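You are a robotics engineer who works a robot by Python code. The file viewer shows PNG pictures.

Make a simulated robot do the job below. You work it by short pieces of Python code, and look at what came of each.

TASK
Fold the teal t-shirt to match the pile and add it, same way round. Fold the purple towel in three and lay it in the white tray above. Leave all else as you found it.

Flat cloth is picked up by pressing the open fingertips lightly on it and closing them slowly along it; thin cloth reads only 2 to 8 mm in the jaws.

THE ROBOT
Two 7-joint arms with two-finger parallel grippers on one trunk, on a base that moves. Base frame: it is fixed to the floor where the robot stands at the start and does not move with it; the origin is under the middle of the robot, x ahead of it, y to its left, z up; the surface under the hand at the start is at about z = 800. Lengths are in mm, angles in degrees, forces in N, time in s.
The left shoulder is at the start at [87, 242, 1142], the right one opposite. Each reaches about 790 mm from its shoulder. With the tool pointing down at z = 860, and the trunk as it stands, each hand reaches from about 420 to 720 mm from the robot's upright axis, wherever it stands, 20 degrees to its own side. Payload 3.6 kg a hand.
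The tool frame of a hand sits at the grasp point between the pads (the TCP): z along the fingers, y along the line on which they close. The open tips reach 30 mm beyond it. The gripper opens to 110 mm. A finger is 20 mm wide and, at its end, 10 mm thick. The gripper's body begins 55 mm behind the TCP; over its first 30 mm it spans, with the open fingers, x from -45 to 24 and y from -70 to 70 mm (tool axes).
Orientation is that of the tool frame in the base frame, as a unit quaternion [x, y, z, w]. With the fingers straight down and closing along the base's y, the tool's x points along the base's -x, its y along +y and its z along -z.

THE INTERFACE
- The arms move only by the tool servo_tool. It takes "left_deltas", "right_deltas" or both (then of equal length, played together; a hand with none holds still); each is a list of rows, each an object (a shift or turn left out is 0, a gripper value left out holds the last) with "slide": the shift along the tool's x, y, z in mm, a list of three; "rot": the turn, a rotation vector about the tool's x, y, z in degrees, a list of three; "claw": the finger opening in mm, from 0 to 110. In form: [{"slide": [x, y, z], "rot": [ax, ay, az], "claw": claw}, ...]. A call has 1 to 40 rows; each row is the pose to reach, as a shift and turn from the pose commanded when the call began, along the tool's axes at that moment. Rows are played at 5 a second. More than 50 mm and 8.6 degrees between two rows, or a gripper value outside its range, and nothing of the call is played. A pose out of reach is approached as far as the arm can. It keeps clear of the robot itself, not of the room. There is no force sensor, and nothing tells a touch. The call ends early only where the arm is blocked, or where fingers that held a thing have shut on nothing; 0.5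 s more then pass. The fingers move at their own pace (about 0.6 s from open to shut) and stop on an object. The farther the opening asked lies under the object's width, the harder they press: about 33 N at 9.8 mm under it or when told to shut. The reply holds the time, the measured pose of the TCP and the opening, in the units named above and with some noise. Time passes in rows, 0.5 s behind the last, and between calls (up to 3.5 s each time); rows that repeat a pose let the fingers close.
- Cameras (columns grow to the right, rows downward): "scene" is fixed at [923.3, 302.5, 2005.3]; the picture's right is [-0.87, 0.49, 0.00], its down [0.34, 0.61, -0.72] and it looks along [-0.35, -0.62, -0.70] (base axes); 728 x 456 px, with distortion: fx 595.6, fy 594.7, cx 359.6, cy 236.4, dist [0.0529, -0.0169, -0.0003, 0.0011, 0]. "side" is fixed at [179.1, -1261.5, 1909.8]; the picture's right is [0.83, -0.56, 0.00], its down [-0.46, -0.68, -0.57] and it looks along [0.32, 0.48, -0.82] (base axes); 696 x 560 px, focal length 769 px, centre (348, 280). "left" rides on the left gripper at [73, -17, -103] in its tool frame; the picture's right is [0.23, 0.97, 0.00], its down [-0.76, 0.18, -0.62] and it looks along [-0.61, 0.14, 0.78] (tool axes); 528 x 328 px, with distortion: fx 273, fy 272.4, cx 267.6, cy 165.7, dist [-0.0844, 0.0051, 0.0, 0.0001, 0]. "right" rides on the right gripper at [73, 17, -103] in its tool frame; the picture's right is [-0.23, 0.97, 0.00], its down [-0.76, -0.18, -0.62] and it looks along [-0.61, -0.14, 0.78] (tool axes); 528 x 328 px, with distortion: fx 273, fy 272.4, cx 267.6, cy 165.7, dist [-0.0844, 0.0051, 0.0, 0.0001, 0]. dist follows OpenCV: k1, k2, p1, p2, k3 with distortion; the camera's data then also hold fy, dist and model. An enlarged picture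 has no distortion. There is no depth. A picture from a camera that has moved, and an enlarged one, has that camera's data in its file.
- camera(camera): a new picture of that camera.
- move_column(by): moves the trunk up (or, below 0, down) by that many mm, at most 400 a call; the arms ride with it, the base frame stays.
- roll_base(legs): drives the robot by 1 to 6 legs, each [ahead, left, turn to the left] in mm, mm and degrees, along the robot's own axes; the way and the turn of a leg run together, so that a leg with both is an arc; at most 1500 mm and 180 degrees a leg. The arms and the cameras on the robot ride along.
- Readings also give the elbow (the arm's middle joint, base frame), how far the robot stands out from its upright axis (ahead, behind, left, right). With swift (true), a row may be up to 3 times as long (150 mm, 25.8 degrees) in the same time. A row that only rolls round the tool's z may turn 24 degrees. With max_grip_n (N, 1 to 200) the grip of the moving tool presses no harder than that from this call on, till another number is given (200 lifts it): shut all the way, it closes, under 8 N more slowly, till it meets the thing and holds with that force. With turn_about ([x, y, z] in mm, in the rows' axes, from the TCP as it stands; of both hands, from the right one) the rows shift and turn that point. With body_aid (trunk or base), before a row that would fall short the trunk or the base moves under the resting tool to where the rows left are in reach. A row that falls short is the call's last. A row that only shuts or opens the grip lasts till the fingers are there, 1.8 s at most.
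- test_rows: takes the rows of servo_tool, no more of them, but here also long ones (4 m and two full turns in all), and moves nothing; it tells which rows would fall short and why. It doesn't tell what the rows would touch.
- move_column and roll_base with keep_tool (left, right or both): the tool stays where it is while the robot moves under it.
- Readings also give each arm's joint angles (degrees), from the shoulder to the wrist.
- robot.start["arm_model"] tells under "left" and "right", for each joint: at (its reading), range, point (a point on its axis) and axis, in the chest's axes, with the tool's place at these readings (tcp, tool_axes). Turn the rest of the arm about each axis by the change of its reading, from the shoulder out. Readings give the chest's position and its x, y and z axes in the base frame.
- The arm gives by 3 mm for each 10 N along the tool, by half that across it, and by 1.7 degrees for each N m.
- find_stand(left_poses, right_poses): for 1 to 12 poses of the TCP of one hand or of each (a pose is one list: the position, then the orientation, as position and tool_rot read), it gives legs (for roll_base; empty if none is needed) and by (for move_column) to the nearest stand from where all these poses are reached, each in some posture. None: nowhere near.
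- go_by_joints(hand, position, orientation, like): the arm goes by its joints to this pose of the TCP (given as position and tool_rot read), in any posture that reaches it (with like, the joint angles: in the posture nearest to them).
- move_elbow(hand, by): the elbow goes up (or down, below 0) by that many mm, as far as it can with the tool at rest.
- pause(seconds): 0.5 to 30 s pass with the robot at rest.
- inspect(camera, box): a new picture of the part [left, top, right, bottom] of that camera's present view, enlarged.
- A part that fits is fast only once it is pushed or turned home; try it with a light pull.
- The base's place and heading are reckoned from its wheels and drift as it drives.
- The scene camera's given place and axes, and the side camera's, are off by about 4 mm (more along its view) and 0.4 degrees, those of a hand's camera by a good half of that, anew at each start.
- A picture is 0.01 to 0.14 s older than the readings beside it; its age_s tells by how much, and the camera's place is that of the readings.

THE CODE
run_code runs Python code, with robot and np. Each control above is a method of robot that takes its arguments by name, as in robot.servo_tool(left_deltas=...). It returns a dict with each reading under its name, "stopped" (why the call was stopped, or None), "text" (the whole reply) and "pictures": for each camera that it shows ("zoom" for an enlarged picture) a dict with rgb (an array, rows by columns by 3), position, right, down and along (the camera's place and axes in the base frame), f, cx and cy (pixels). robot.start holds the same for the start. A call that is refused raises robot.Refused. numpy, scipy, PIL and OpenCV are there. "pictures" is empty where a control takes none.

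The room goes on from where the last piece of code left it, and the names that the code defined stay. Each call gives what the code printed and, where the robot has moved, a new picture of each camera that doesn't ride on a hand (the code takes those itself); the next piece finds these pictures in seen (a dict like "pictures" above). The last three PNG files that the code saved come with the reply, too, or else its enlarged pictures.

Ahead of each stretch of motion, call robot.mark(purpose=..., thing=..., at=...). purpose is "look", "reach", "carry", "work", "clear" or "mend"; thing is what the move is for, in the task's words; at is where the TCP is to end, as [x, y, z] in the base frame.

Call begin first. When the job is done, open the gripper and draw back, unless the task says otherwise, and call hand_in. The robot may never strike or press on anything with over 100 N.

Request:
begin()

```text
The code runs in /workdir/runs/start0.
time: 0.0
left_position: [350.1, -35.1, 950.8]
left_tool_rot: [-0.004, 1.0, -0.003, -0.001]
left_finger_gap: 110.0
left_joint angles: [104.8, 7.0, -93.6, 112.9, -119.6, 102.8, -105.9]
left_elbow: [398.9, 250.8, 1162.0]
right_position: [287.2, -380.3, 1034.8]
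right_tool_rot: [0.003, 1.0, 0.0, 0.003]
right_finger_gap: 110.0
right_joint angles: [35.2, 127.1, -22.4, 141.1, -86.1, 81.1, -172.1]
right_elbow: [36.9, -496.9, 1317.0]
trunk travel left (down, up): [-259.0, 504.0]
robot x, y, heading: [0.2, -1.5, 0.0]
stands out: [460.0, 270.0, 310.0, 580.0]
chest position: [67.8, -0.2, 1145.7]
chest axes: [[0.9823, 0.0, -0.1873], [0.0, 1.0, 0.0002], [0.1873, -0.0002, 0.9823]]
at 0 s; pictures: scene, side
```

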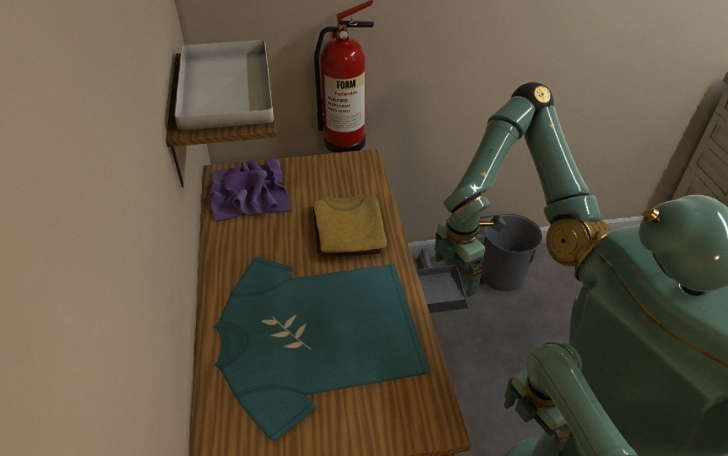

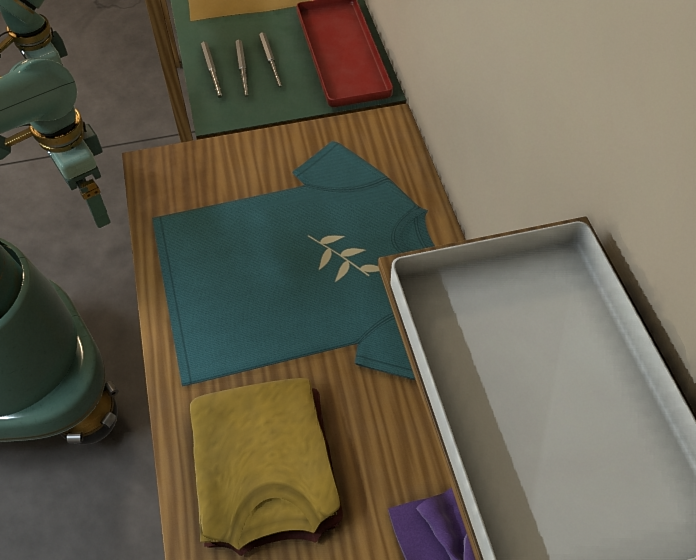

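```python
import numpy as np, cv2, json
from PIL import Image
print(robot.start.keys())
print({k:v for k,v in robot.start.items() if k not in('pictures','text')})
for k,p in robot.start['pictures'].items():
    print(k,{a:b for a,b in p.items() if a!='rgb'})
def save(p,name,s=1):
    im=Image.fromarray(p['rgb'] if isinstance(p,dict) else p)
    if s!=1: im=im.resize((int(im.width*s),int(im.height*s)),Image.LANCZOS)
    im.save(name)
z1=robot.inspect(camera='scene',box=[190,140,310,235])['pictures']['zoom']
z2=robot.inspect(camera='scene',box=[295,180,405,270])['pictures']['zoom']
z3=robot.inspect(camera='side',box=[170,360,370,560])['pictures']['zoom']
print({a:b for a,b in z1.items() if a!='rgb'}, z1['rgb'].shape)
save(z1,'z1.png');save(z2,'z2.png');save(z3,'z3.png')
```

```text
dict_keys(['stopped', 'text', 'time', 'left_position', 'left_tool_rot', 'left_finger_gap', 'left_joint angles', 'left_elbow', 'right_position', 'right_tool_rot', 'right_finger_gap', 'right_joint angles', 'right_elbow', 'trunk travel left (down, up)', 'robot x, y, heading', 'stands out', 'chest position', 'chest axes', 'pictures', 'arm_model'])
{'stopped': None, 'time': 0.0, 'left_position': [350.1, -35.1, 950.8], 'left_tool_rot': [-0.004, 1.0, -0.003, -0.001], 'left_finger_gap': 110.0, 'left_joint angles': [104.8, 7.0, -93.6, 112.9, -119.6, 102.8, -105.9], 'left_elbow': [398.9, 250.8, 1162.0], 'right_position': [287.2, -380.3, 1034.8], 'right_tool_rot': [0.003, 1.0, 0.0, 0.003], 'right_finger_gap': 110.0, 'right_joint angles': [35.2, 127.1, -22.4, 141.1, -86.1, 81.1, -172.1], 'right_elbow': [36.9, -496.9, 1317.0], 'trunk travel left (down, up)': [-259.0, 504.0], 'robot x, y, heading': [0.2, -1.5, 0.0], 'stands out': [460.0, 270.0, 310.0, 580.0], 'chest position': [67.8, -0.2, 1145.7], 'chest axes':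 [[0.9823, 0.0, -0.1873], [0.0, 1.0, 0.0002], [0.1873, -0.0002, 0.9823]], 'arm_model': {'left': {'at': [104.78, 7.0, -93.63, 112.93, -119.63, 102.84, -105.85], 'range': [[-66.0, 170.0], [-23.0, 147.0], [-147.0, 147.0], [2.0, 144.0], [-164.0, 164.0], [-164.0, 164.0], [-172.0, 172.0]], 'point': [[19.5, 173.9, 0.2], [19.5, 241.9, 0.1], [109.3, 253.3, 23.9], [322.7, 251.1, 78.4], [326.9, 154.6, 73.2], [277.8, -33.3, 48.5], [288.0, -33.7, -5.6]], 'axis': [[0.0, -1.0, 0.0002], [-0.2556, 0.0002, 0.9668], [-0.9596, -0.1219, -0.2536], [0.2476, 0.0627, -0.9668], [0.2507, 0.9598, 0.1264], [0.7238, 0.2472, 0.6442], [-0.1856, 0.0061, 0.9826]], 'slides': [False, False, False, False, False, False, False], 'tcp': [313.1, -34.5, -138.2], 'tool_axes': [[-0.9826, -0.0092, -0.1856], [-0.0079, 0.9999, -0.0077], [0.1856, -0.0061, -0.9826]]}, 'right': {'at': [35.16, 127.14, -22.36, 141.09, -86.12, 81.12, -172.05], 'range': [[-66.0, 170.0], [-23.0, 147.0], [-147.0, 147.0], [2.0, 144.0], [-164.0, 164.0], [-164.0, 164.0], [-172.0, 172.0]], 'point': [[19.4, -173.5, 0.2], [19.4, -241.5, 0.2], [-13.1, -316.1, 46.4], [-62.0, -496.9, 162.6], [31.6, -472.8, 159.2], [199.1, -379.6, 119.0], [209.7, -379.7, 65.1]], 'axis': [[0.0, -1.0, 0.0002], [-0.8173, -0.0001, -0.5762], [-0.3479, -0.797, 0.4937], [-0.1139, 0.5586, 0.8216], [0.8553, 0.4759, -0.205], [-0.0156, 0.8577, -0.514], [0.1933, -0.0013, -0.9811]], 'slides': [False, False, False, False, False, False, False], 'tcp': [235.8, -379.8, -67.4], 'tool_axes': [[-0.9811, 0.0058, -0.1933], [0.006, 1.0, -0.0001], [0.1933, -0.0013, -0.9811]]}}}
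scene {'position': array([ 923.3,  302.5, 2005.3]), 'right': array([-0.8697,  0.4936,  0.    ]), 'down': array([ 0.3442,  0.6066, -0.7166]), 'along': array([-0.3537, -0.6232, -0.6975]), 'f': 595.6, 'cx': 359.6, 'cy': 236.4, 'fy': 594.7, 'dist': array([ 0.0529, -0.0169, -0.0003,  0.0011,  0.    ]), 'model': 'radial', 'age_s': 0.027}
right {'position': array([ 213.6, -363. , 1137.8]), 'right': array([ 2.313e-01,  9.729e-01, -3.000e-04]), 'down': array([ 0.7584, -0.1801,  0.6264]), 'along': array([ 0.6093, -0.1451, -0.7796]), 'f': 273.0, 'cx': 267.6, 'cy': 165.7, 'fy': 272.4, 'dist': array([-0.0844,  0.0051,  0.    ,  0.0001,  0.    ]), 'model': 'radial', 'age_s': 0.043}
left {'position': array([ 277.1,  -52.1, 1054.7]), 'right': array([-0.2378,  0.9713, -0.005 ]), 'down': array([0.762 , 0.1897, 0.6192]), 'along': array([ 0.6023,  0.1434, -0.7853]), 'f': 273.0, 'cx': 267.6, 'cy': 165.7, 'fy': 272.4, 'dist': array([-0.0844,  0.0051,  0.    ,  0.0001,  0.    ]), 'model': 'radial', 'age_s': 0.015}
side {'position': array([  179.1, -1261.5,  1909.8]), 'right': array([ 0.828 , -0.5607,  0.    ]), 'down': array([-0.4589, -0.6776, -0.5747]), 'along': array([ 0.3222,  0.4758, -0.8184]), 'f': 769.3, 'cx': 348.0, 'cy': 280.0, 'age_s': 0.026}
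{'position': array([ 923.3,  302.5, 2005.3]), 'right': array([-0.8697,  0.4936,  0.    ]), 'down': array([ 0.3442,  0.6066, -0.7166]), 'along': array([-0.3537, -0.6232, -0.6975]), 'f': 2844.6, 'cx': 885.9, 'cy': 460.1, 'age_s': 0.027} (453, 728, 3)
at 0 s; pictures: z1.png, z2.png, z3.png
```

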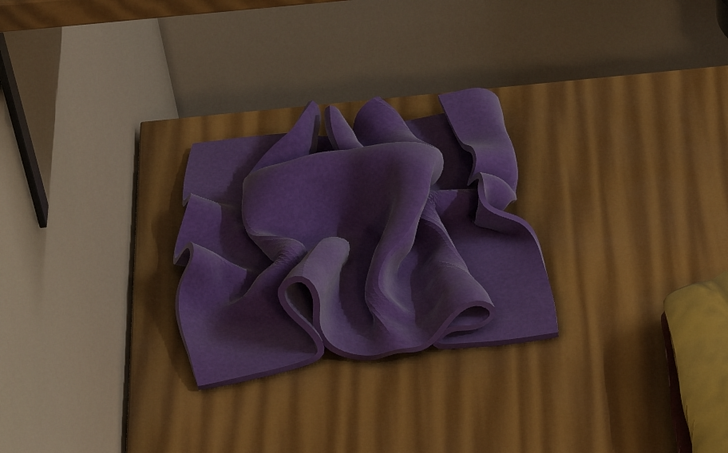

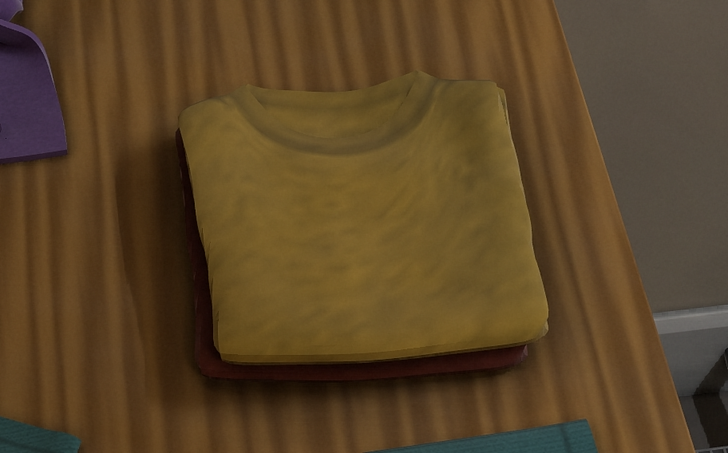

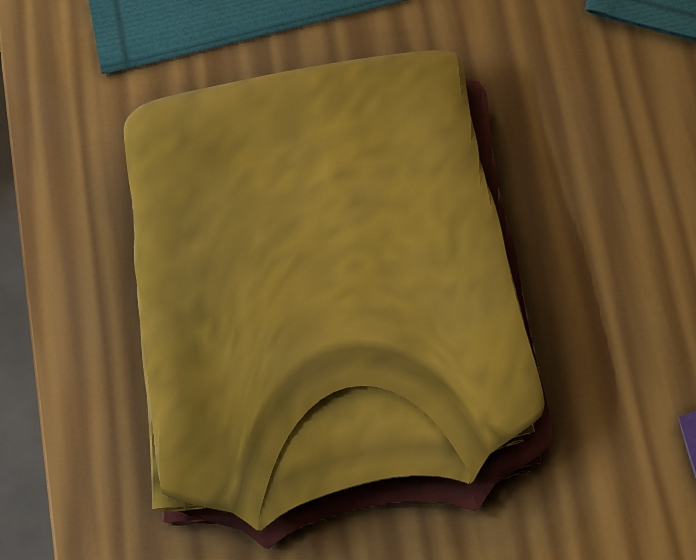

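```python
P0=robot.start['pictures']
def proj(p,X):
    X=np.asarray(X,float); d=X-p['position']
    x=d@p['right']; y=d@p['down']; z=d@p['along']
    x=x/z;y=y/z
    if 'dist' in p and p['dist'] is not None:
        k1,k2,p1,p2,k3=p['dist']; r2=x*x+y*y
        rad=1+k1*r2+k2*r2**2+k3*r2**3
        x,y=x*rad+2*p1*x*y+p2*(r2+2*x*x), y*rad+p1*(r2+2*y*y)+2*p2*x*y
    return np.stack([p['cx']+p['f']*x,p['cy']+p.get('fy',p['f'])*y],-1)
def ray(p,uv):
    u,v=uv
    x=(u-p['cx'])/p['f']; y=(v-p['cy'])/p.get('fy',p['f'])
    if 'dist' in p and p['dist'] is not None:
        q=cv2.undistortPoints(np.array([[[x,y]]],float),np.eye(3),np.array(p['dist'],float)); x,y=q[0,0]
    d=p['right']*x+p['down']*y+p['along']; return d/np.linalg.norm(d)
def onz(p,uv,z):
    d=ray(p,uv); t=(z-p['position'][2])/d[2]; return p['position']+t*d
def tri(pairs):
    A=np.zeros((3,3));b=np.zeros(3)
    for p,uv in pairs:
        d=ray(p,uv);M=np.eye(3)-np.outer(d,d);A+=M;b+=M@p['position']
    X=np.linalg.solve(A,b)
    res=[np.linalg.norm(np.cross(X-p['position'],ray(p,uv))) for p,uv in pairs]
    return X.round(1),np.round(res,1)
def topmap(p,z=800,xr=(350,1150),yr=(-900,450),s=0.8,grid=100,gain=1.4):
    # picture: up = +x, left = +y
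    W=int((yr[1]-yr[0])*s);H=int((xr[1]-xr[0])*s)
    ys=yr[1]-(np.arange(W)+.5)/s; xs=xr[1]-(np.arange(H)+.5)/s
    Y,X=np.meshgrid(ys,xs); Pts=np.stack([X,Y,np.full_like(X,z)],-1)
    uv=proj(p,Pts).astype(np.float32)
    beh=((Pts-p['position'])@p['along'])<1
    uv[beh]=-10
    im=cv2.remap(p['rgb'],uv[...,0],uv[...,1],cv2.INTER_CUBIC)
    im=np.clip(im.astype(float)*gain,0,255).astype(np.uint8).copy()
    if grid:
        ov=im.copy()
        for x in range(int(np.ceil(xr[0]/grid))*grid,int(xr[1])+1,grid):
            r=int((xr[1]-x)*s); cv2.line(ov,(0,r),(W,r),(255,255,255),1); cv2.putText(im,str(x),(2,r-2),0,.4,(255,255,0),1);cv2.putText(ov,str(x),(2,r-2),0,.4,(255,255,0),1)
        for y in range(int(np.ceil(yr[0]/grid))*grid,int(yr[1])+1,grid):
            c=int((yr[1]-y)*s); cv2.line(ov,(c,0),(c,H),(255,255,255),1); cv2.putText(im,str(y),(c+2,12),0,.4,(255,255,0),1);cv2.putText(ov,str(y),(c+2,12),0,.4,(255,255,0),1)
        im=cv2.addWeighted(im,.75,ov,.25,0)
    return im
save(topmap(P0['scene'],xr=(350,1250),yr=(-1100,450),s=.75),'a.png');save(topmap(P0['side'],xr=(350,1250),yr=(-1100,450),s=.75),'b.png')
save(np.vstack([P0['left']['rgb'],P0['right']['rgb']]),'c.png',1.5)
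```

```text
at 0 s; pictures: a.png, b.png, c.png
```

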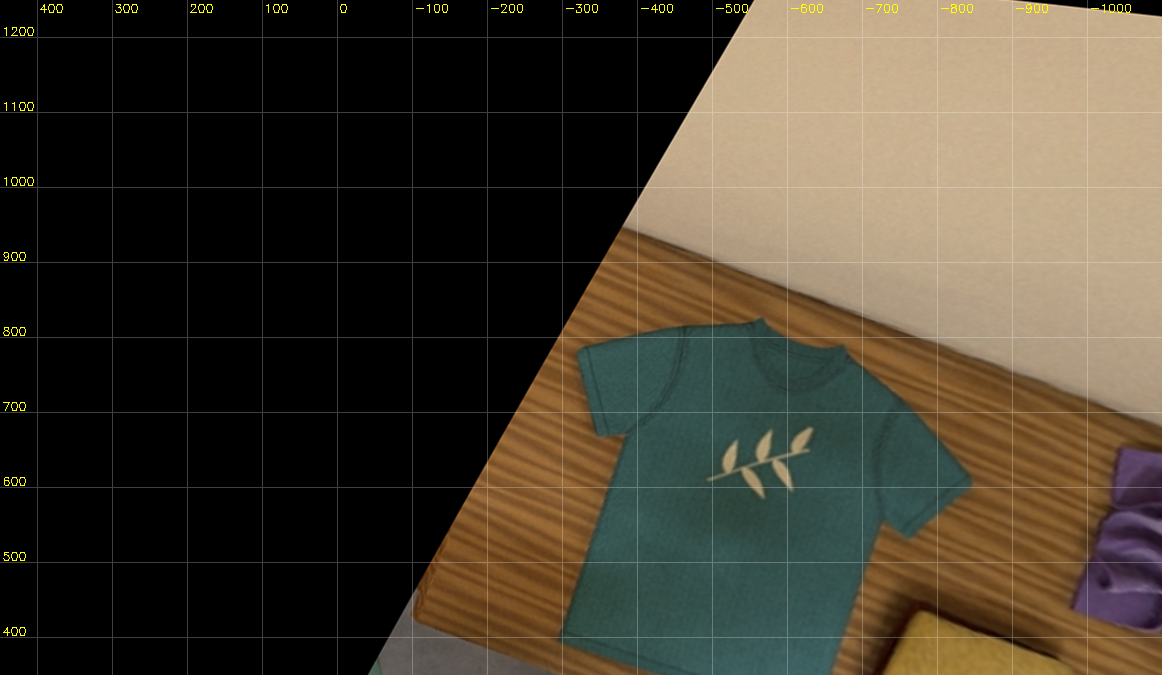

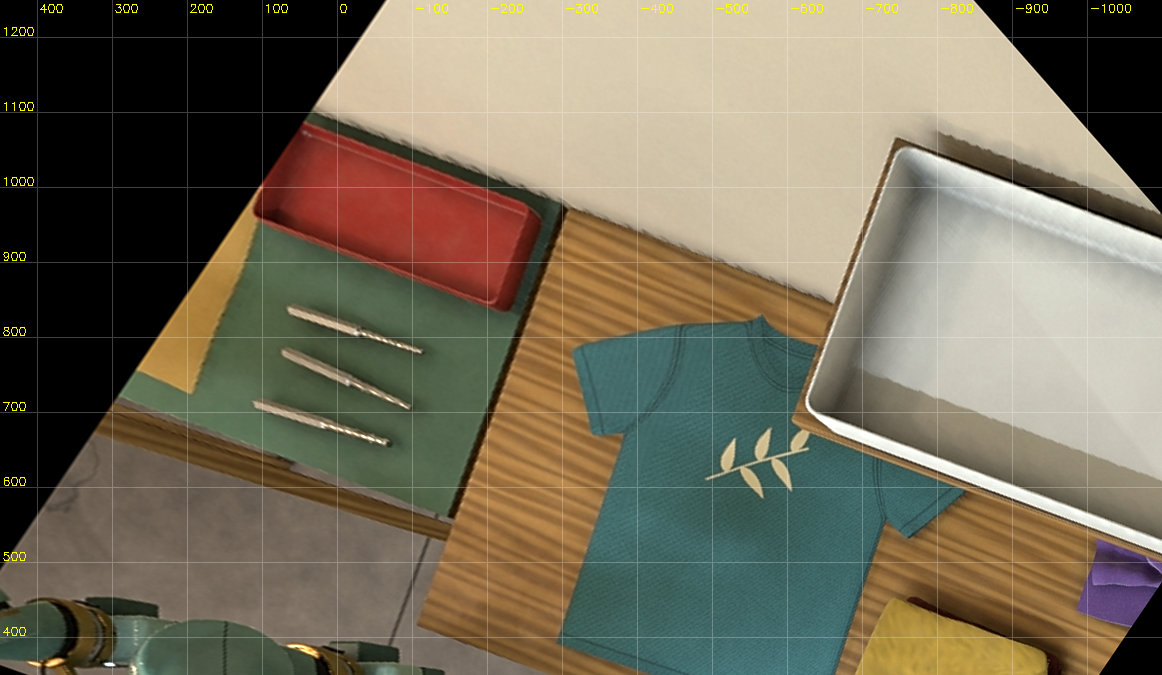

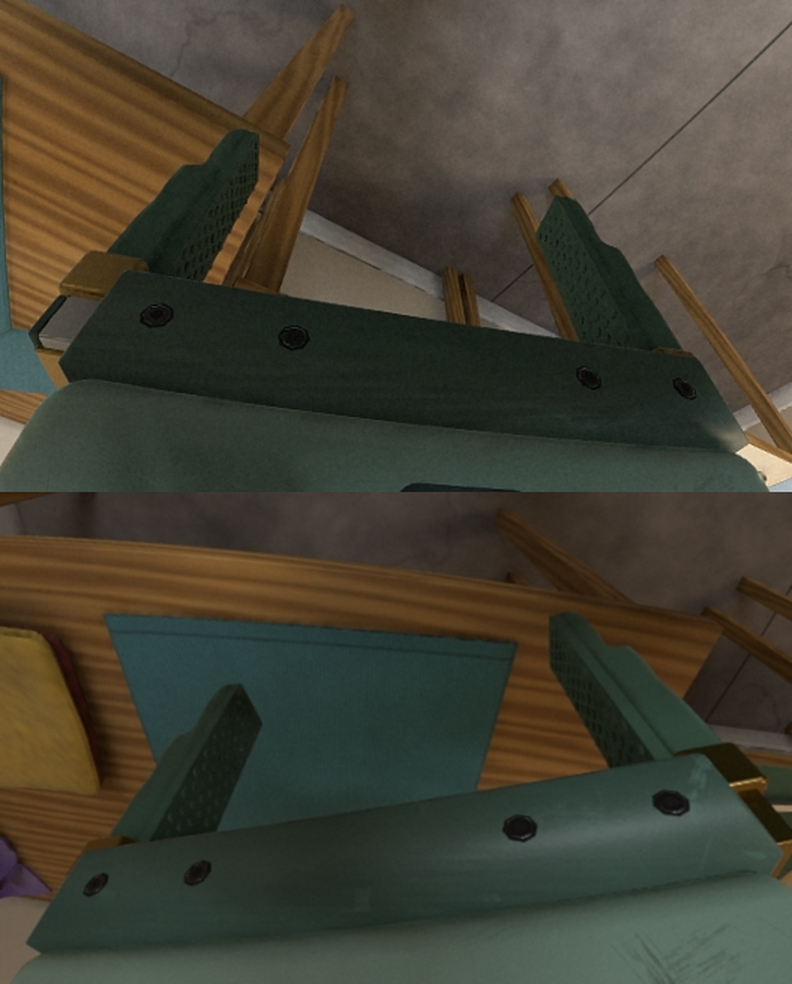

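```python
S=P0['scene'];D=P0['side']
for n,a,b in [('table FL',(470.5,447),(122.5,153)),('hem L',(430,373),(153.5,217)),('hem R',(395.5,264),(183,385)),('slvL top',(276,441),(335,141)),('slvL bot',(315,408),(293,173)),('collar L',(215,365),(426,210)),('slvR bot',(293,266),(356,363)),('towel c',(291,210),(389,507))]:
    print(n,*tri([(S,a),(D,b)]),onz(S,a,800).round(),onz(D,b,800).round())
for n,a in [('FR',(377,150)),('BR',(203,166)),('BL',(191,455))]: print(n,onz(S,a,800).round())
print(onz(D,(163,556),800),onz(D,(405,103),800))
```

```text
table FL [ 419.9 -103.7  794.7] [1.9 1.9] [ 424. -103.  800.] [ 417. -108.  800.]
hem L [ 395.6 -293.6  800.4] [0.1 0.1] [ 395. -294.  800.] [ 396. -293.  800.]
hem R [ 279.2 -634.5  795. ] [2.1 2.1] [ 280. -630.  800.] [ 281. -638.  800.]
slvL top [ 781.  -318.3  802.5] [4.4 4.4] [ 777. -317.  800.] [ 787. -318.  800.]
slvL bot [ 670.1 -345.1  800.7] [0.1 0.1] [ 670. -346.  800.] [ 670. -345.  800.]
collar L [ 826.5 -564.6  799.7] [1.6 1.6] [ 825. -563.  800.] [ 828. -565.  800.]
slvR bot [ 531.7 -761.8  802.3] [1.3 1.3] [ 530. -763.  800.] [ 534. -761.  800.]
towel c [ 437.1 -983.1  795.9] [2.6 2.6] [ 437. -977.  800.] [ 438. -985.  800.]
FR [   52. -1113.   800.]
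BR [  596. -1318.   800.]
BL [ 943. -378.  800.]
[ 134.08925999 -863.39632226  800.        ] [ 970.21112257 -306.99364192  800.        ]
at 0 s; pictures: none, as the robot has not moved
```

```python
TH=np.radians(-20.0)
RT=np.array([[np.cos(TH),-np.sin(TH),0],[np.sin(TH),np.cos(TH),0],[0,0,1]])  # table->base
def B(p): return np.asarray(p,float)@RT.T
def T(p): return np.asarray(p,float)@RT
def tmap(p,z=800,ur=(400,1060),vr=(-1100,100),s=1.0,grid=100,gain=1.4):
    W=int((vr[1]-vr[0])*s);H=int((ur[1]-ur[0])*s)
    vs=vr[1]-(np.arange(W)+.5)/s; us=ur[1]-(np.arange(H)+.5)/s
    V,U=np.meshgrid(vs,us); Pts=B(np.stack([U,V,np.full_like(U,z)],-1))
    uv=proj(p,Pts).astype(np.float32)
    dd=(Pts-p['position']); beh=(dd@p['along'])<0.45*np.linalg.norm(dd,axis=-1)
    uv[beh]=-10
    im=cv2.remap(p['rgb'],uv[...,0],uv[...,1],cv2.INTER_CUBIC)
    im=np.clip(im.astype(float)*gain,0,255).astype(np.uint8).copy()
    if grid:
        ov=im.copy()
        for x in range(int(np.ceil(ur[0]/grid))*grid,int(ur[1])+1,grid):
            r=int((ur[1]-x)*s); cv2.line(ov,(0,r),(W,r),(255,255,255),1)
            for i in (im,ov): cv2.putText(i,str(x),(2,r-2),0,.4,(255,255,0),1)
        for y in range(int(np.ceil(vr[0]/grid))*grid,int(vr[1])+1,grid):
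            c=int((vr[1]-y)*s); cv2.line(ov,(c,0),(c,H),(255,255,255),1)
            for i in (im,ov): cv2.putText(i,str(y),(c+2,12),0,.4,(255,255,0),1)
        im=cv2.addWeighted(im,.75,ov,.25,0)
    return im
save(tmap(S),'a.png');save(tmap(D),'b.png')
z4=robot.inspect(camera='scene',box=[140,25,320,195])['pictures']['zoom'];save(z4,'c.png')
print(z4['rgb'].shape)
```

```text
(453, 728, 3)
at 0 s; pictures: a.png, b.png, c.png
```

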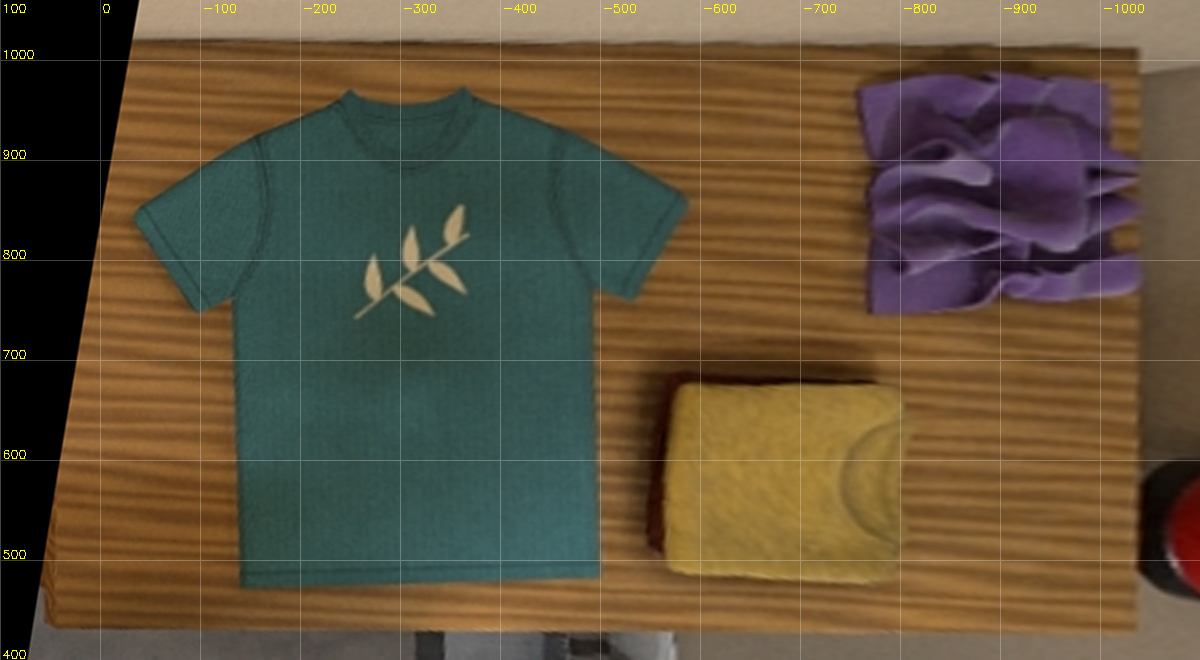

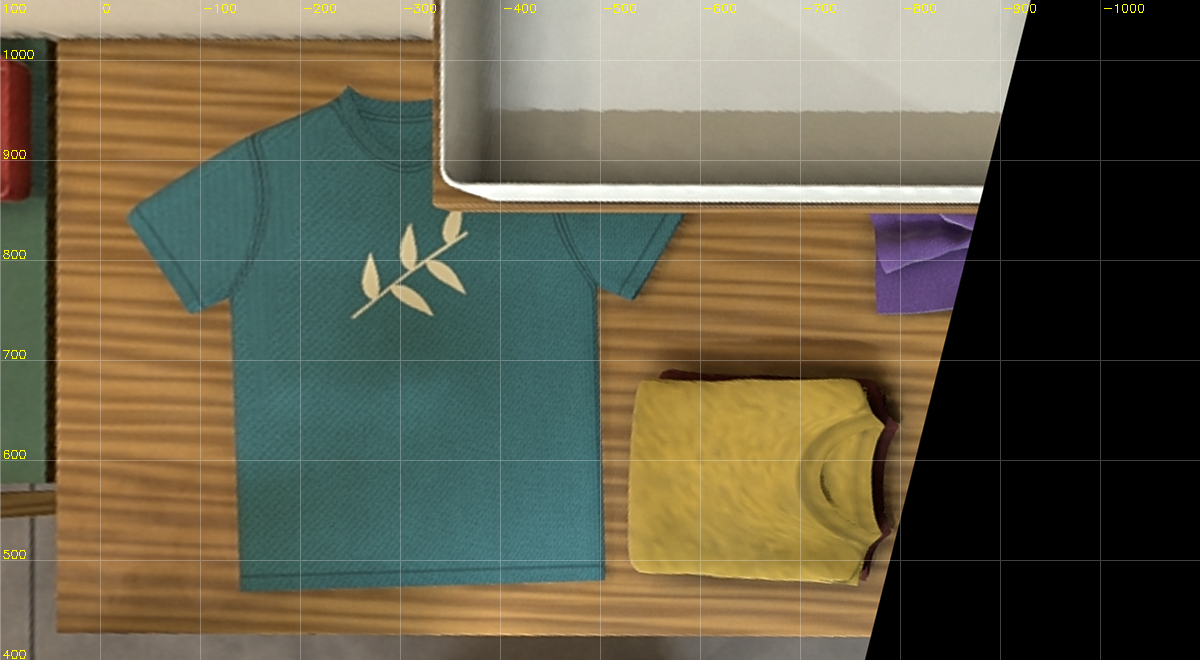

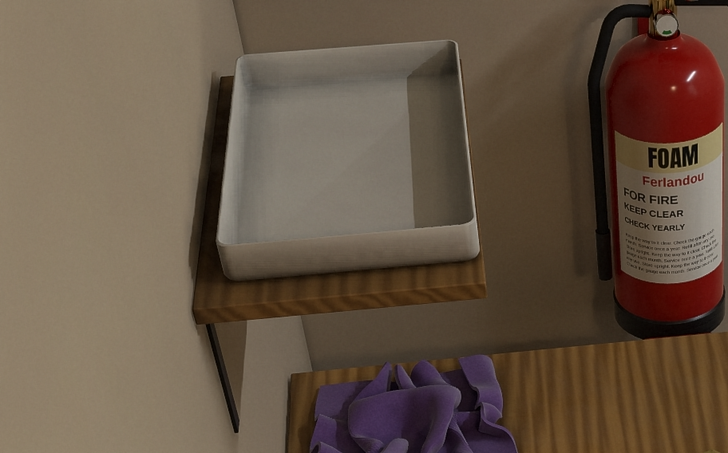

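```python
def tt(pairs):
    X,r=tri(pairs); return T(X).round(),r
print('tray front-left rim',tt([(z4,(474,221)),(D,(392,260))]))
print('tray back-left rim',tt([(z4,(217,243)),(D,(587,222))]))
print('shelf front-left',tt([(z4,(486,283)),(D,(378,257))]))
print('shelf back-left',tt([(z4,(193,308)),(D,(587,217))]))
print('pile c1',tt([(z2,(547,332)),(z3,(127,115))]))
print('pile c2',tt([(z2,(220,355)),(z3,(457,53))]))
print('pile neck1',tt([(z2,(418,70)),(z3,(260,529))]))
print('pile neck2',tt([(z2,(247,85)),(z3,(472,484))]))
print('pile neck mid',tt([(z2,(335,140)),(z3,(365,386))]))
for n,uv in [('pan1',(467,307)),('pan2',(430,311)),('pan3',(457,266)),('bucket',(505,280)),('wallfoot',(600,226)),('wallfoot2',(420,250))]:
    print(n,T(onz(S,uv,0)).round())
z5=robot.inspect(camera='scene',box=[200,300,330,400])['pictures']['zoom'];save(z5,'a.png')
z6=robot.inspect(camera='side',box=[280,130,440,280])['pictures']['zoom'];save(z6,'b.png')
z7=robot.inspect(camera='side',box=[0,100,260,480])['pictures']['zoom'];save(z7,'c.png')
```

```text
tray front-left rim (array([ 767., -649., 1233.]), array([1.4, 1.4]))
tray back-left rim (array([ 993., -652., 1234.]), array([3.9, 3.9]))
shelf front-left (array([ 763., -612., 1192.]), array([1.4, 1.4]))
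shelf back-left (array([1021., -617., 1193.]), array([3.9, 3.9]))
pile c1 (array([ 494., -548.,  823.]), array([0.7, 0.7]))
pile c2 (array([ 678., -557.,  827.]), array([1.2, 1.2]))
pile neck1 (array([ 527., -787.,  818.]), array([0.4, 0.4]))
pile neck2 (array([ 633., -791.,  818.]), array([1.4, 1.4]))
pile neck mid (array([ 589., -729.,  821.]), array([2.6, 2.6]))
pan1 [  39. -926.    0.]
pan2 [ 201. -930.    0.]
pan3 [   14. -1165.     0.]
bucket [ -173. -1047.     0.]
wallfoot [ -745. -1308.    -0.]
wallfoot2 [  156. -1293.     0.]
at 0 s; pictures: a.png, b.png, c.png
```

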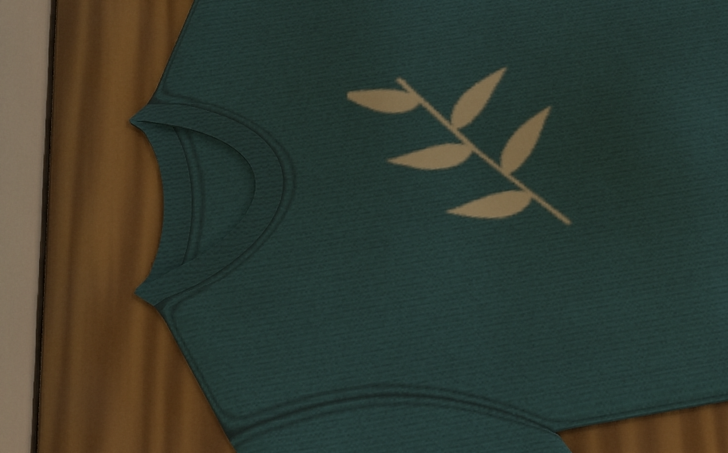

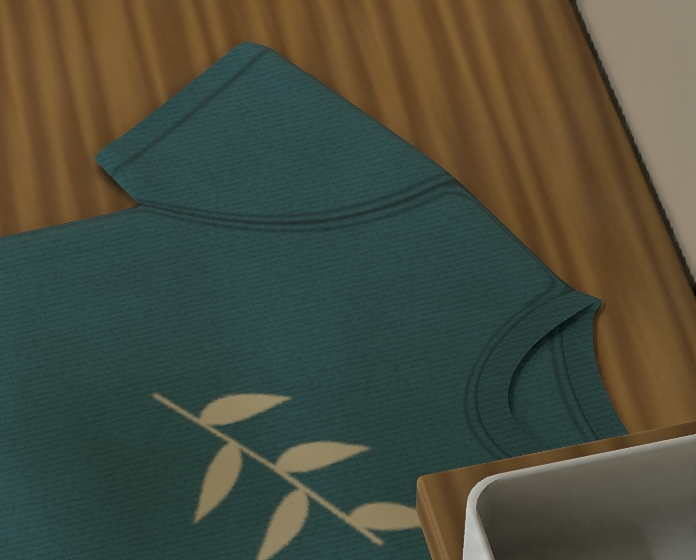

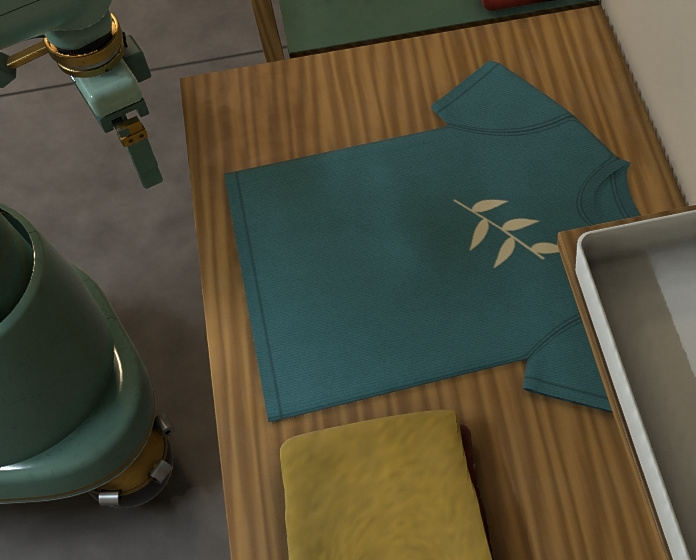

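```python
from scipy.spatial.transform import Rotation as Rot, Slerp
from scipy.optimize import least_squares
AM=robot.start['arm_model']
print('tray far', T(onz(z4,(457,41),1234)).round(), T(onz(z4,(237,55),1234)).round())
for uv,z in [((150,425),200),((140,470),150),((170,470),60),((150,375),250),((75,265),500),((45,230),560)]:
    print(uv,z,onz(z7,uv,z).round())
def fk(h,q,full=False):
    m=AM[h]; R=np.eye(3); t=np.zeros(3); pts=[];axs=[]
    for i in range(7):
        a=np.array(m['axis'][i]);a/=np.linalg.norm(a); p=np.array(m['point'][i])
        pts.append(R@p+t); axs.append(R@a)
        Ri=Rot.from_rotvec(a*np.radians(q[i]-m['at'][i])).as_matrix()
        t=t+R@(p-Ri@p); R=R@Ri
    P=R@np.array(m['tcp'])+t; RR=R@np.array(m['tool_axes']).T
    return (P,RR,np.array(pts),np.array(axs)) if full else (P,RR)
st=robot.start
CA=np.array(st['chest axes']).T; CP=np.array(st['chest position'])
for h in('left','right'):
    P,R,pts,_=fk(h,st[h+'_joint angles'],True); print(CA@P+CP,Rot.from_matrix(CA@R).as_quat().round(3)); print((pts@CA.T+CP).round())
def Rtool(yaw=0,lean=0,leandir=0,frame='T'):
    # fingers down, closing along (table) y turned by yaw; then fingers lean by `lean` so the tip points toward azimuth leandir
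    R0=np.diag([-1.,1,-1]); R=Rot.from_euler('z',yaw,degrees=True).as_matrix()@R0
    a=np.radians(leandir); ax=np.array([np.sin(a),-np.cos(a),0])
    R=Rot.from_rotvec(ax*np.radians(lean)).as_matrix()@R
    return RT@R if frame=='T' else R
def pose(p,R): return list(map(float,B(p)))+list(map(float,Rot.from_matrix(R).as_quat()))
print(Rtool(0,30,0,'B')[:,2])
for l,r in [([pose([850,-70,830],Rtool(0))],[pose([490,-150,830],Rtool(0))]),([pose([850,-70,830],Rtool(0,25,0))],[pose([490,-150,830],Rtool(0))]),([pose([930,-170,830],Rtool(0))],[pose([930,-440,830],Rtool(0))])]:
    o=robot.find_stand(left_poses=l,right_poses=r); print(o['text'])
```

```text
tray far [ 762. -996. 1234.] [  987. -1003.  1234.]
(150, 425) 200 [ 165. -197.  200.]
(140, 470) 150 [ 116. -235.  150.]
(170, 470) 60 [ 157. -212.   60.]
(150, 375) 250 [ 203. -142.  250.]
(75, 265) 500 [184. -68. 500.]
(45, 230) 560 [170. -34. 560.]
[349.6348943  -34.89722901 951.55567938] [-0.004  1.    -0.003 -0.001]
[[  87.  174. 1142.]
 [  87.  242. 1142.]
 [ 180.  253. 1149.]
 [ 399.  251. 1162.]
 [ 403.  154. 1157.]
 [ 350.  -34. 1142.]
 [ 350.  -34. 1087.]]
[ 286.78517866 -379.8200885  1035.14477624] [0.002 1.    0.    0.003]
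[[  87. -174. 1142.]
 [  87. -242. 1142.]
 [  64. -316. 1194.]
 [  37. -497. 1317.]
 [ 129. -473. 1296.]
 [ 286. -380. 1225.]
 [ 286. -380. 1170.]]
[ 0.5        0.        -0.8660254]
legs: [[150.0, -375.0, 0.0], [0.0, 0.0, -15.0]]
by: 0.0
legs: [[150.0, -375.0, 0.0], [0.0, 0.0, -15.0]]
by: 0.0
legs: [[225.0, -375.0, 0.0], [0.0, 0.0, -15.0]]
by: 0.0
at 0 s; pictures: scene, side
```

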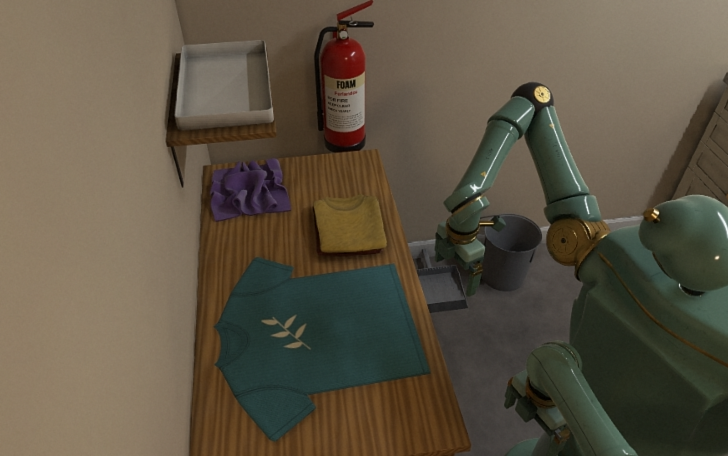

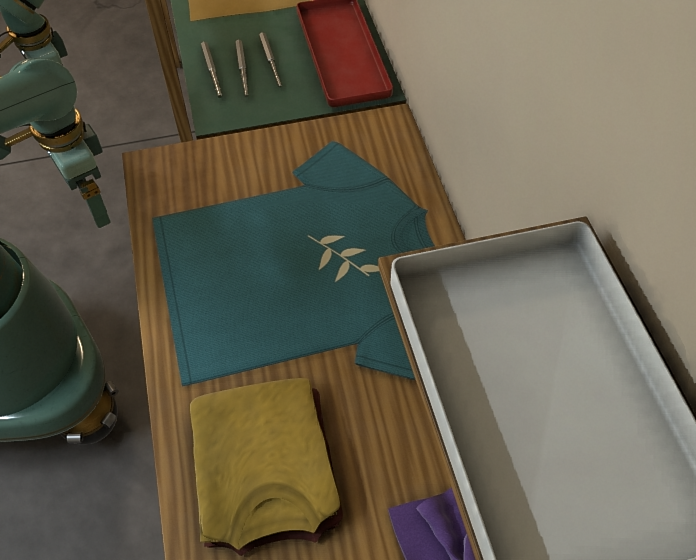

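```python
za=robot.inspect(camera='scene',box=[400,230,728,456])['pictures']['zoom'];save(np.clip(za['rgb']*1.6,0,255).astype(np.uint8),'a.png',1.3)
zb=robot.inspect(camera='side',box=[0,0,280,460])['pictures']['zoom'];save(np.clip(zb['rgb']*1.6,0,255).astype(np.uint8),'b.png',1.3)
def chest_at(bu,bv,hd,dz=0):
    # base at table (bu,bv), heading hd in table axes
    Rb=RT@Rot.from_euler('z',hd,degrees=True).as_matrix()
    return B([bu,bv,0])+Rb@(CP+[0,0,dz]), Rb@CA
def ik(h,P,R,ch,q0=None,tries=6,seed=0,margin=4):
    cp,ca=ch; Pl=ca.T@(P-cp); Rl=ca.T@R
    rg=np.array(AM[h]['range']); lo=rg[:,0]+margin; hi=rg[:,1]-margin
    rng=np.random.default_rng(seed); best=None
    for k in range(tries):
        q=np.clip(q0,lo+.01,hi-.01) if (k==0 and q0 is not None) else rng.uniform(lo,hi)
        q=np.array(q,float)
        for it in range(60):
            p,r,pts,ax=fk(h,q,True)
            e=np.r_[Pl-p,200*Rot.from_matrix(Rl@r.T).as_rotvec()]
            if np.linalg.norm(e)<.3: break
            J=np.vstack([np.cross(ax,p-pts).T,200*ax.T])
            free=np.ones(7,bool)
            for _ in range(3):
                Jf=J*free; dq=np.degrees(Jf.T@np.linalg.solve(Jf@Jf.T+100*np.eye(6),e))
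                bl=((q<=lo+1e-6)&(dq<0))|((q>=hi-1e-6)&(dq>0))
                if not bl.any(): break
                free&=~bl
            m=np.abs(dq).max()
            if m>20: dq*=20/m
            q=np.clip(q+dq,lo,hi)
        err=np.linalg.norm(e)
        if best is None or err<best[0]: best=(err,q)
        if err<.5: break
    return best
import time;t=time.time()
for bu,bv,hd in [(150,-250,0),(180,-250,0),(180,-200,-20),(180,-100,-30),(180,-150,-45),(150,-150,-30)]:
    ch=chest_at(bu,bv,hd)
    out=[]
    for lean in(15,25,35):
        e,q=ik('left',B([925,-210,828]),Rtool(0,lean,0),ch,st['left_joint angles'],3); out.append((lean,round(e),int(q[3])))
    e,q=ik('right',B([490,-232,828]),Rtool(0),ch,st['right_joint angles'],3)
    print(bu,bv,hd,out,round(e),q.round())
print(time.time()-t)
```

```text
150 -250 0 [(15, 76, 6), (25, 62, 28), (35, 44, 6)] 35 [  9. -19. -39. 116.  90. 160. 138.]
180 -250 0 [(15, 49, 10), (25, 32, 6), (35, 3, 11)] 34 [  3. -19. -42. 121.  85. 160. 137.]
180 -200 -20 [(15, 0, 39), (25, 0, 54), (35, 0, 64)] 34 [ 11. -19. -50. 111.  94. 160. 133.]
180 -100 -30 [(15, 0, 38), (25, 0, 53), (35, 0, 62)] 34 [ 11. -19. -42. 113.  92. 160. 114.]
180 -150 -45 [(15, 0, 75), (25, 0, 83), (35, 0, 90)] 259 [ -62.  143.   64.  140. -103.   48. -139.]
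150 -150 -30 [(15, 0, 34), (25, 0, 51), (35, 0, 61)] 0 [ 49.  -9. -68.  98. 147. 159. 163.]
3.097548723220825
at 0 s; pictures: a.png, b.png
```

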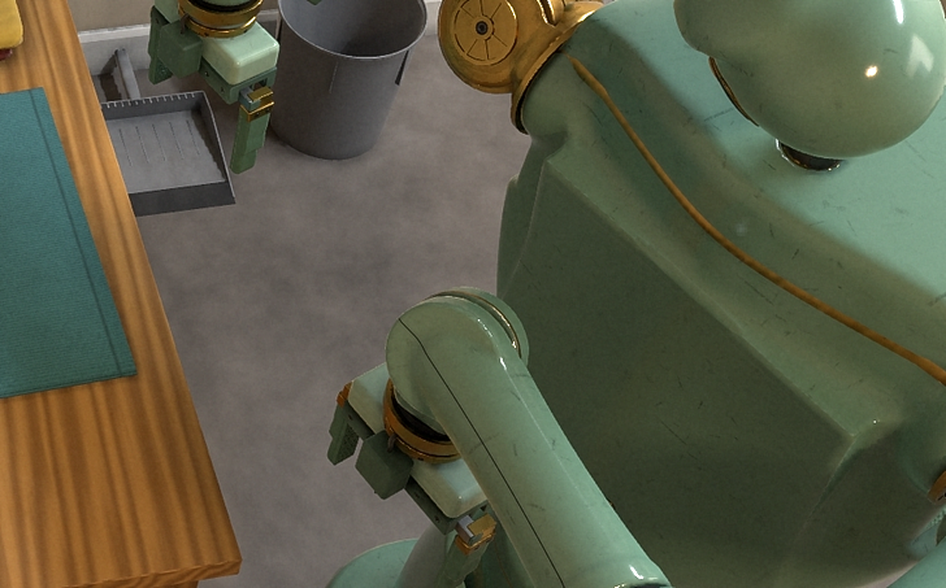

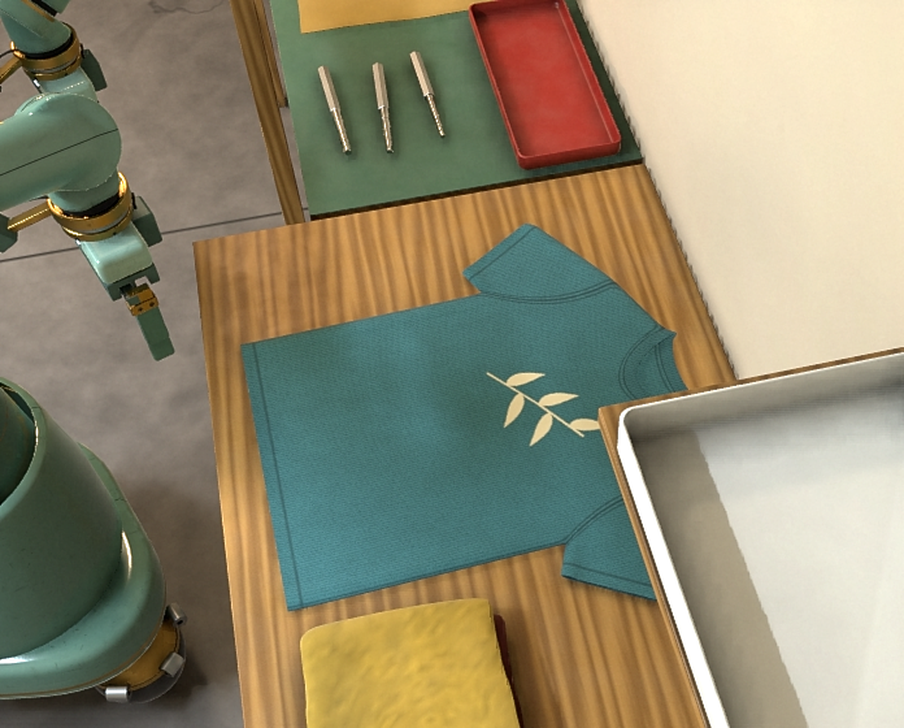

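```python
zs=robot.inspect(camera='scene',box=[195,245,445,450])['pictures']['zoom']
zd=robot.inspect(camera='side',box=[140,125,450,400])['pictures']['zoom']
save(tmap(zs,z=800,ur=(440,1000),vr=(-620,0),s=1.6,grid=50),'a.png')
save(tmap(zd,z=800,ur=(440,1000),vr=(-620,0),s=1.6,grid=50),'b.png')
save(np.hstack([tmap(z2,z=822,ur=(450,720),vr=(-820,-510),s=2,grid=50),tmap(z3,z=822,ur=(450,720),vr=(-820,-510),s=2,grid=50)]),'c.png')
```

```text
at 0 s; pictures: a.png, b.png, c.png
```

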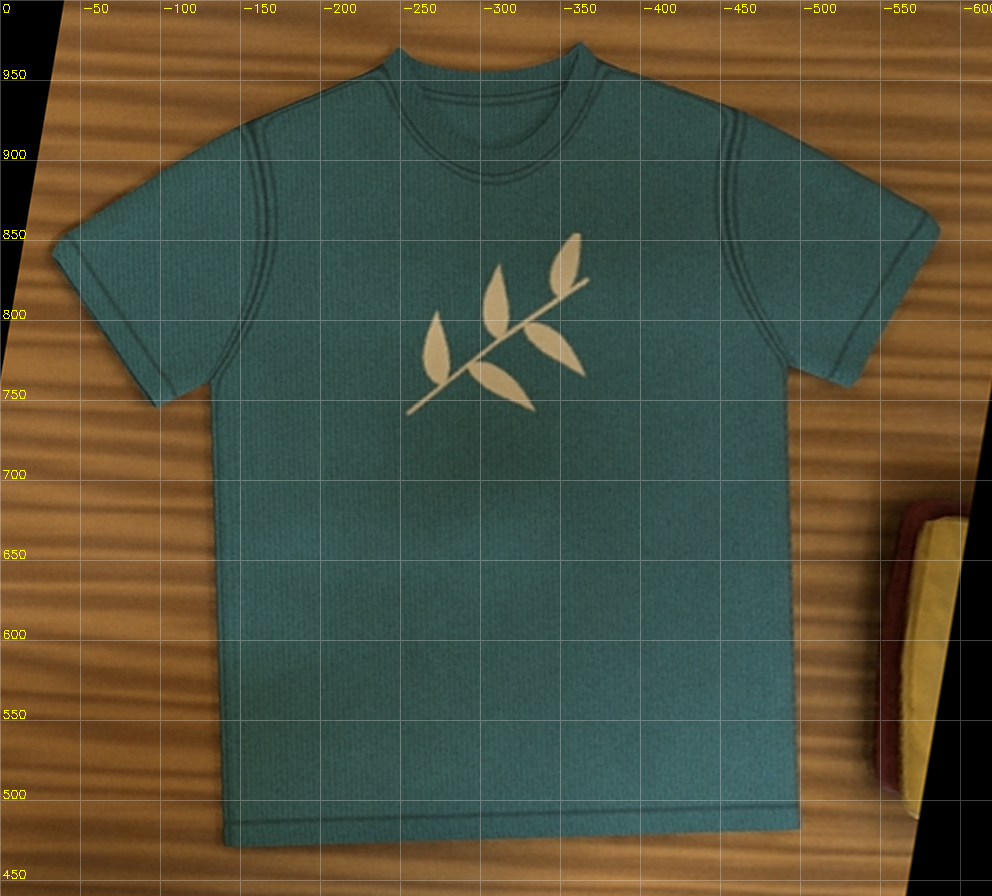

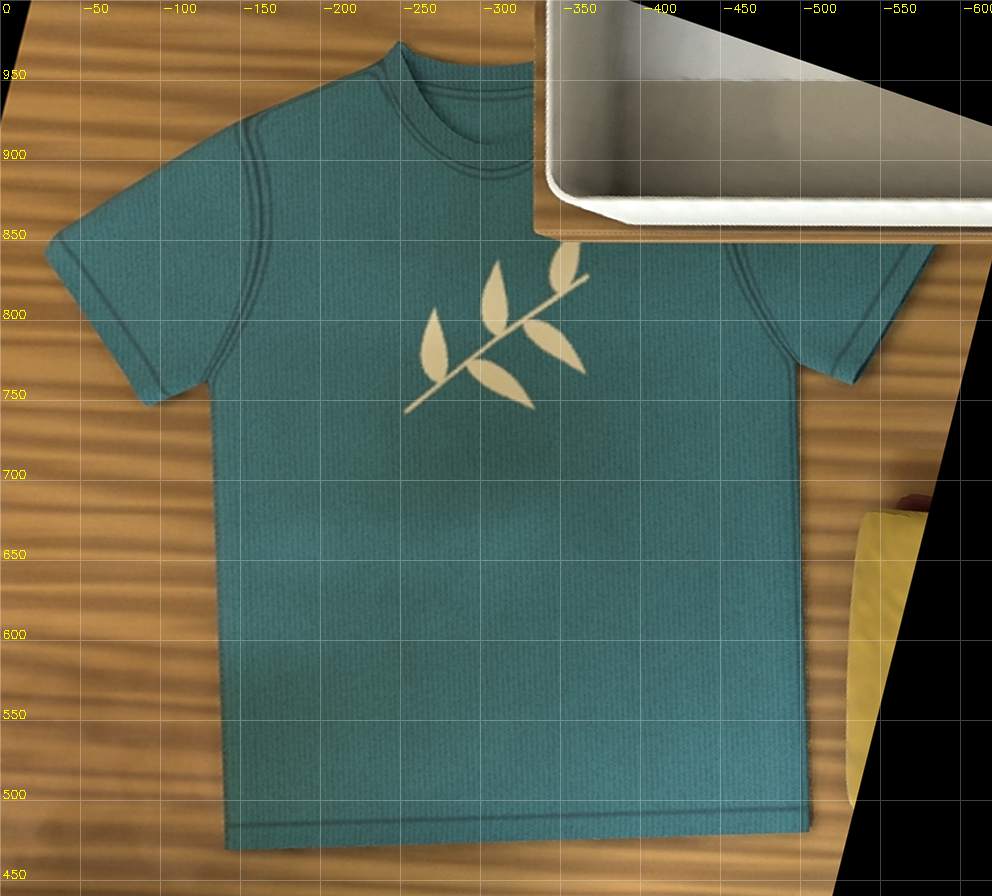

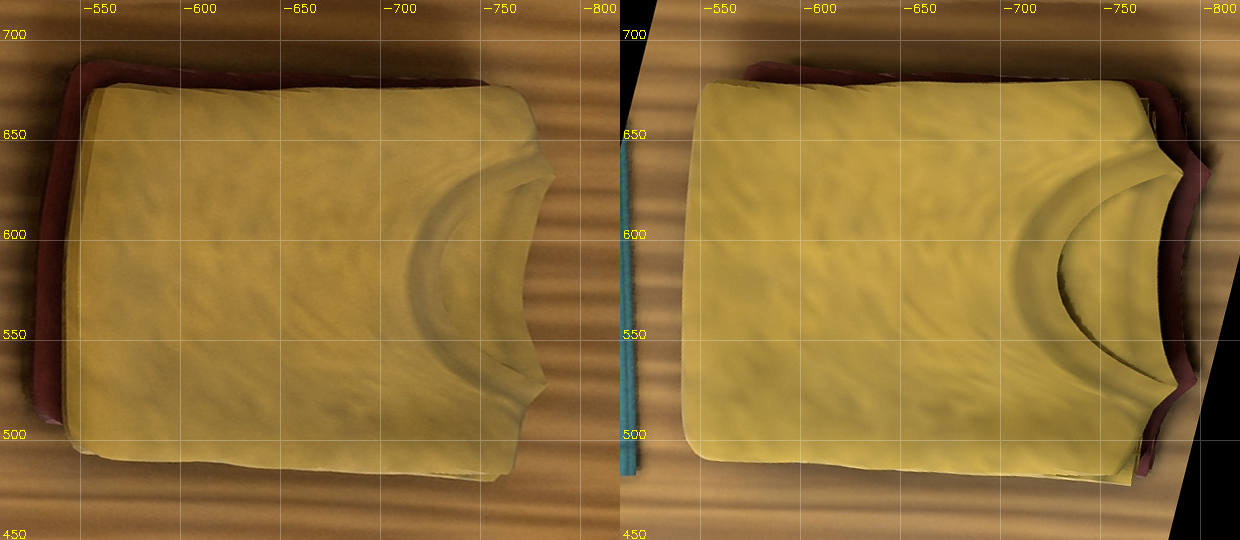

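```python
def sols(h,P,R,ch,n=25,seed=1):
    out=[]
    for k in range(n):
        e,q=ik(h,P,R,ch,None,1,seed=seed*1000+k)
        if e<.6:
            _,_,pts,_=fk(h,q,True); el=T(ch[1]@pts[3]+ch[0]); out.append((q,el))
    return out
def margin(h,q):
    rg=np.array(AM[h]['range']); return np.minimum(q-rg[:,0],rg[:,1]-q).min()
ch=chest_at(170,-150,-25)
for h,p,R in [('left',[930,-211,828],Rtool(0,25,0)),('right',[488,-225,828],Rtool(0)),('right',[488,-225,828],Rtool(180)),('left',[620,-30,1250],Rtool(90)),('right',[620,-470,1250],Rtool(90)),('left',[790,-30,840],Rtool(90)),('right',[790,-470,840],Rtool(90,25,-20))]:
    print(h,p)
    s=sols(h,B(p),R,ch,40); s.sort(key=lambda a:-margin(h,a[0]))
    for q,el in s[:5]: print('  ',q.round(),el.round(),round(margin(h,q)))
```

```text
left [930, -211, 828]
   [ 83.  22. -82.  48.  77. -77.  79.] [ 649.  -10. 1055.] 45
   [ 78.  20. -67.  47.  68. -83.  77.] [ 641.  -13. 1034.] 43
   [ 71.  16. -45.  47.  54. -89.  72.] [ 627.  -26. 1006.] 39
   [ 70.  15. -44.  47.  53. -90.  72.] [ 626.  -27. 1005.] 38
   [ 70.  14. -41.  47.  51. -90.  71.] [ 624.  -30. 1002.] 37
right [488, -225, 828]
   [  69.    1.  -87.  107.  104. -126.  121.] [ 397. -497.  978.] 24
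   [  65.    1.  -83.  107.  105. -132.  123.] [ 387. -490.  960.] 24
   [  81.    1.  -97.  107. -145.  108. -132.] [ 423. -507. 1034.] 19
   [  78.    1.  -94.  107. -150.  113. -136.] [ 417. -506. 1018.] 14
   [  74.    1.  -91.  107. -157.  119. -141.] [ 408. -503.  999.] 7
right [488, -225, 828]
   [  87.   -0. -102.  107.  104. -100.  -65.] [ 433. -506. 1063.] 23
   [  82.    1.  -97.  107. -145.  107.   48.] [ 424. -507. 1036.] 19
   [  99.   -4. -112.  107. -122.   83.   64.] [ 447. -492. 1121.] 19
   [  81.    1.  -97.  107. -146.  109.   47.] [ 422. -506. 1031.] 18
   [ 51.  -2. -72. 107. 156. 156.  -3.] [ 353. -458.  912.] 8
left [620, -30, 1250]
   [  1. 129.  47. 107. -90. 131. -70.] [ 498.  216. 1349.] 18
   [ -20.  122.   75.  107. -113.  153.  -75.] [ 549.  215. 1302.] 11
   [ -22.  122.   77.  107. -115.  155.  -77.] [ 553.  214. 1299.] 9
   [ 12. 139.  28. 107. -74. 117. -73.] [ 450.  199. 1389.] 8
   [ -25.  122.   81.  107. -120.  160.  -79.] [ 559.  212. 1293.] 4
right [620, -470, 1250]
   [ 141.   10. -106.   53. -105.  137.   57.] [ 356. -532. 1338.] 27
   [ 137.   11.  -98.   53. -116.  143.   54.] [ 363. -539. 1325.] 21
   [ 131.   11.  -83.   53. -143.  160.   43.] [ 378. -546. 1301.] 4
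   [ 131.   11.  -83.   53. -143.  160.   43.] [ 378. -546. 1301.] 4
left [790, -30, 840]
   [ 104.   58. -116.   92. -111.   79.  -54.] [ 627.  181. 1141.] 31
   [  61.   56.  -54.   92. -148.  112.  -72.] [ 599.  188. 1031.] 16
   [  61.   56.  -54.   92. -148.  112.  -72.] [ 599.  188. 1031.] 16
   [ 118.  -14.  137.   92.   55.   57. -143.] [ 598. -146. 1213.] 9
   [  52.  -13.   40.   92.   28. -155.  136.] [ 531. -107.  927.] 9
right [790, -470, 840]
   [ 84.  -2. -82.  40.  77. -74. -48.] [ 434. -498. 1058.] 21
   [  92.   -2. -105.   40.   95.  -65.  -47.] [ 441. -499. 1088.] 21
   [  94.   -3. -110.   40. -115.   62.   99.] [ 443. -497. 1095.] 20
   [ 79.  -3. -68.  40.  66. -80. -50.] [ 430. -490. 1039.] 20
   [ 75.  -5. -55.  40.  56. -83. -52.] [ 428. -480. 1025.] 18
at 0 s; pictures: none, as the robot has not moved
```

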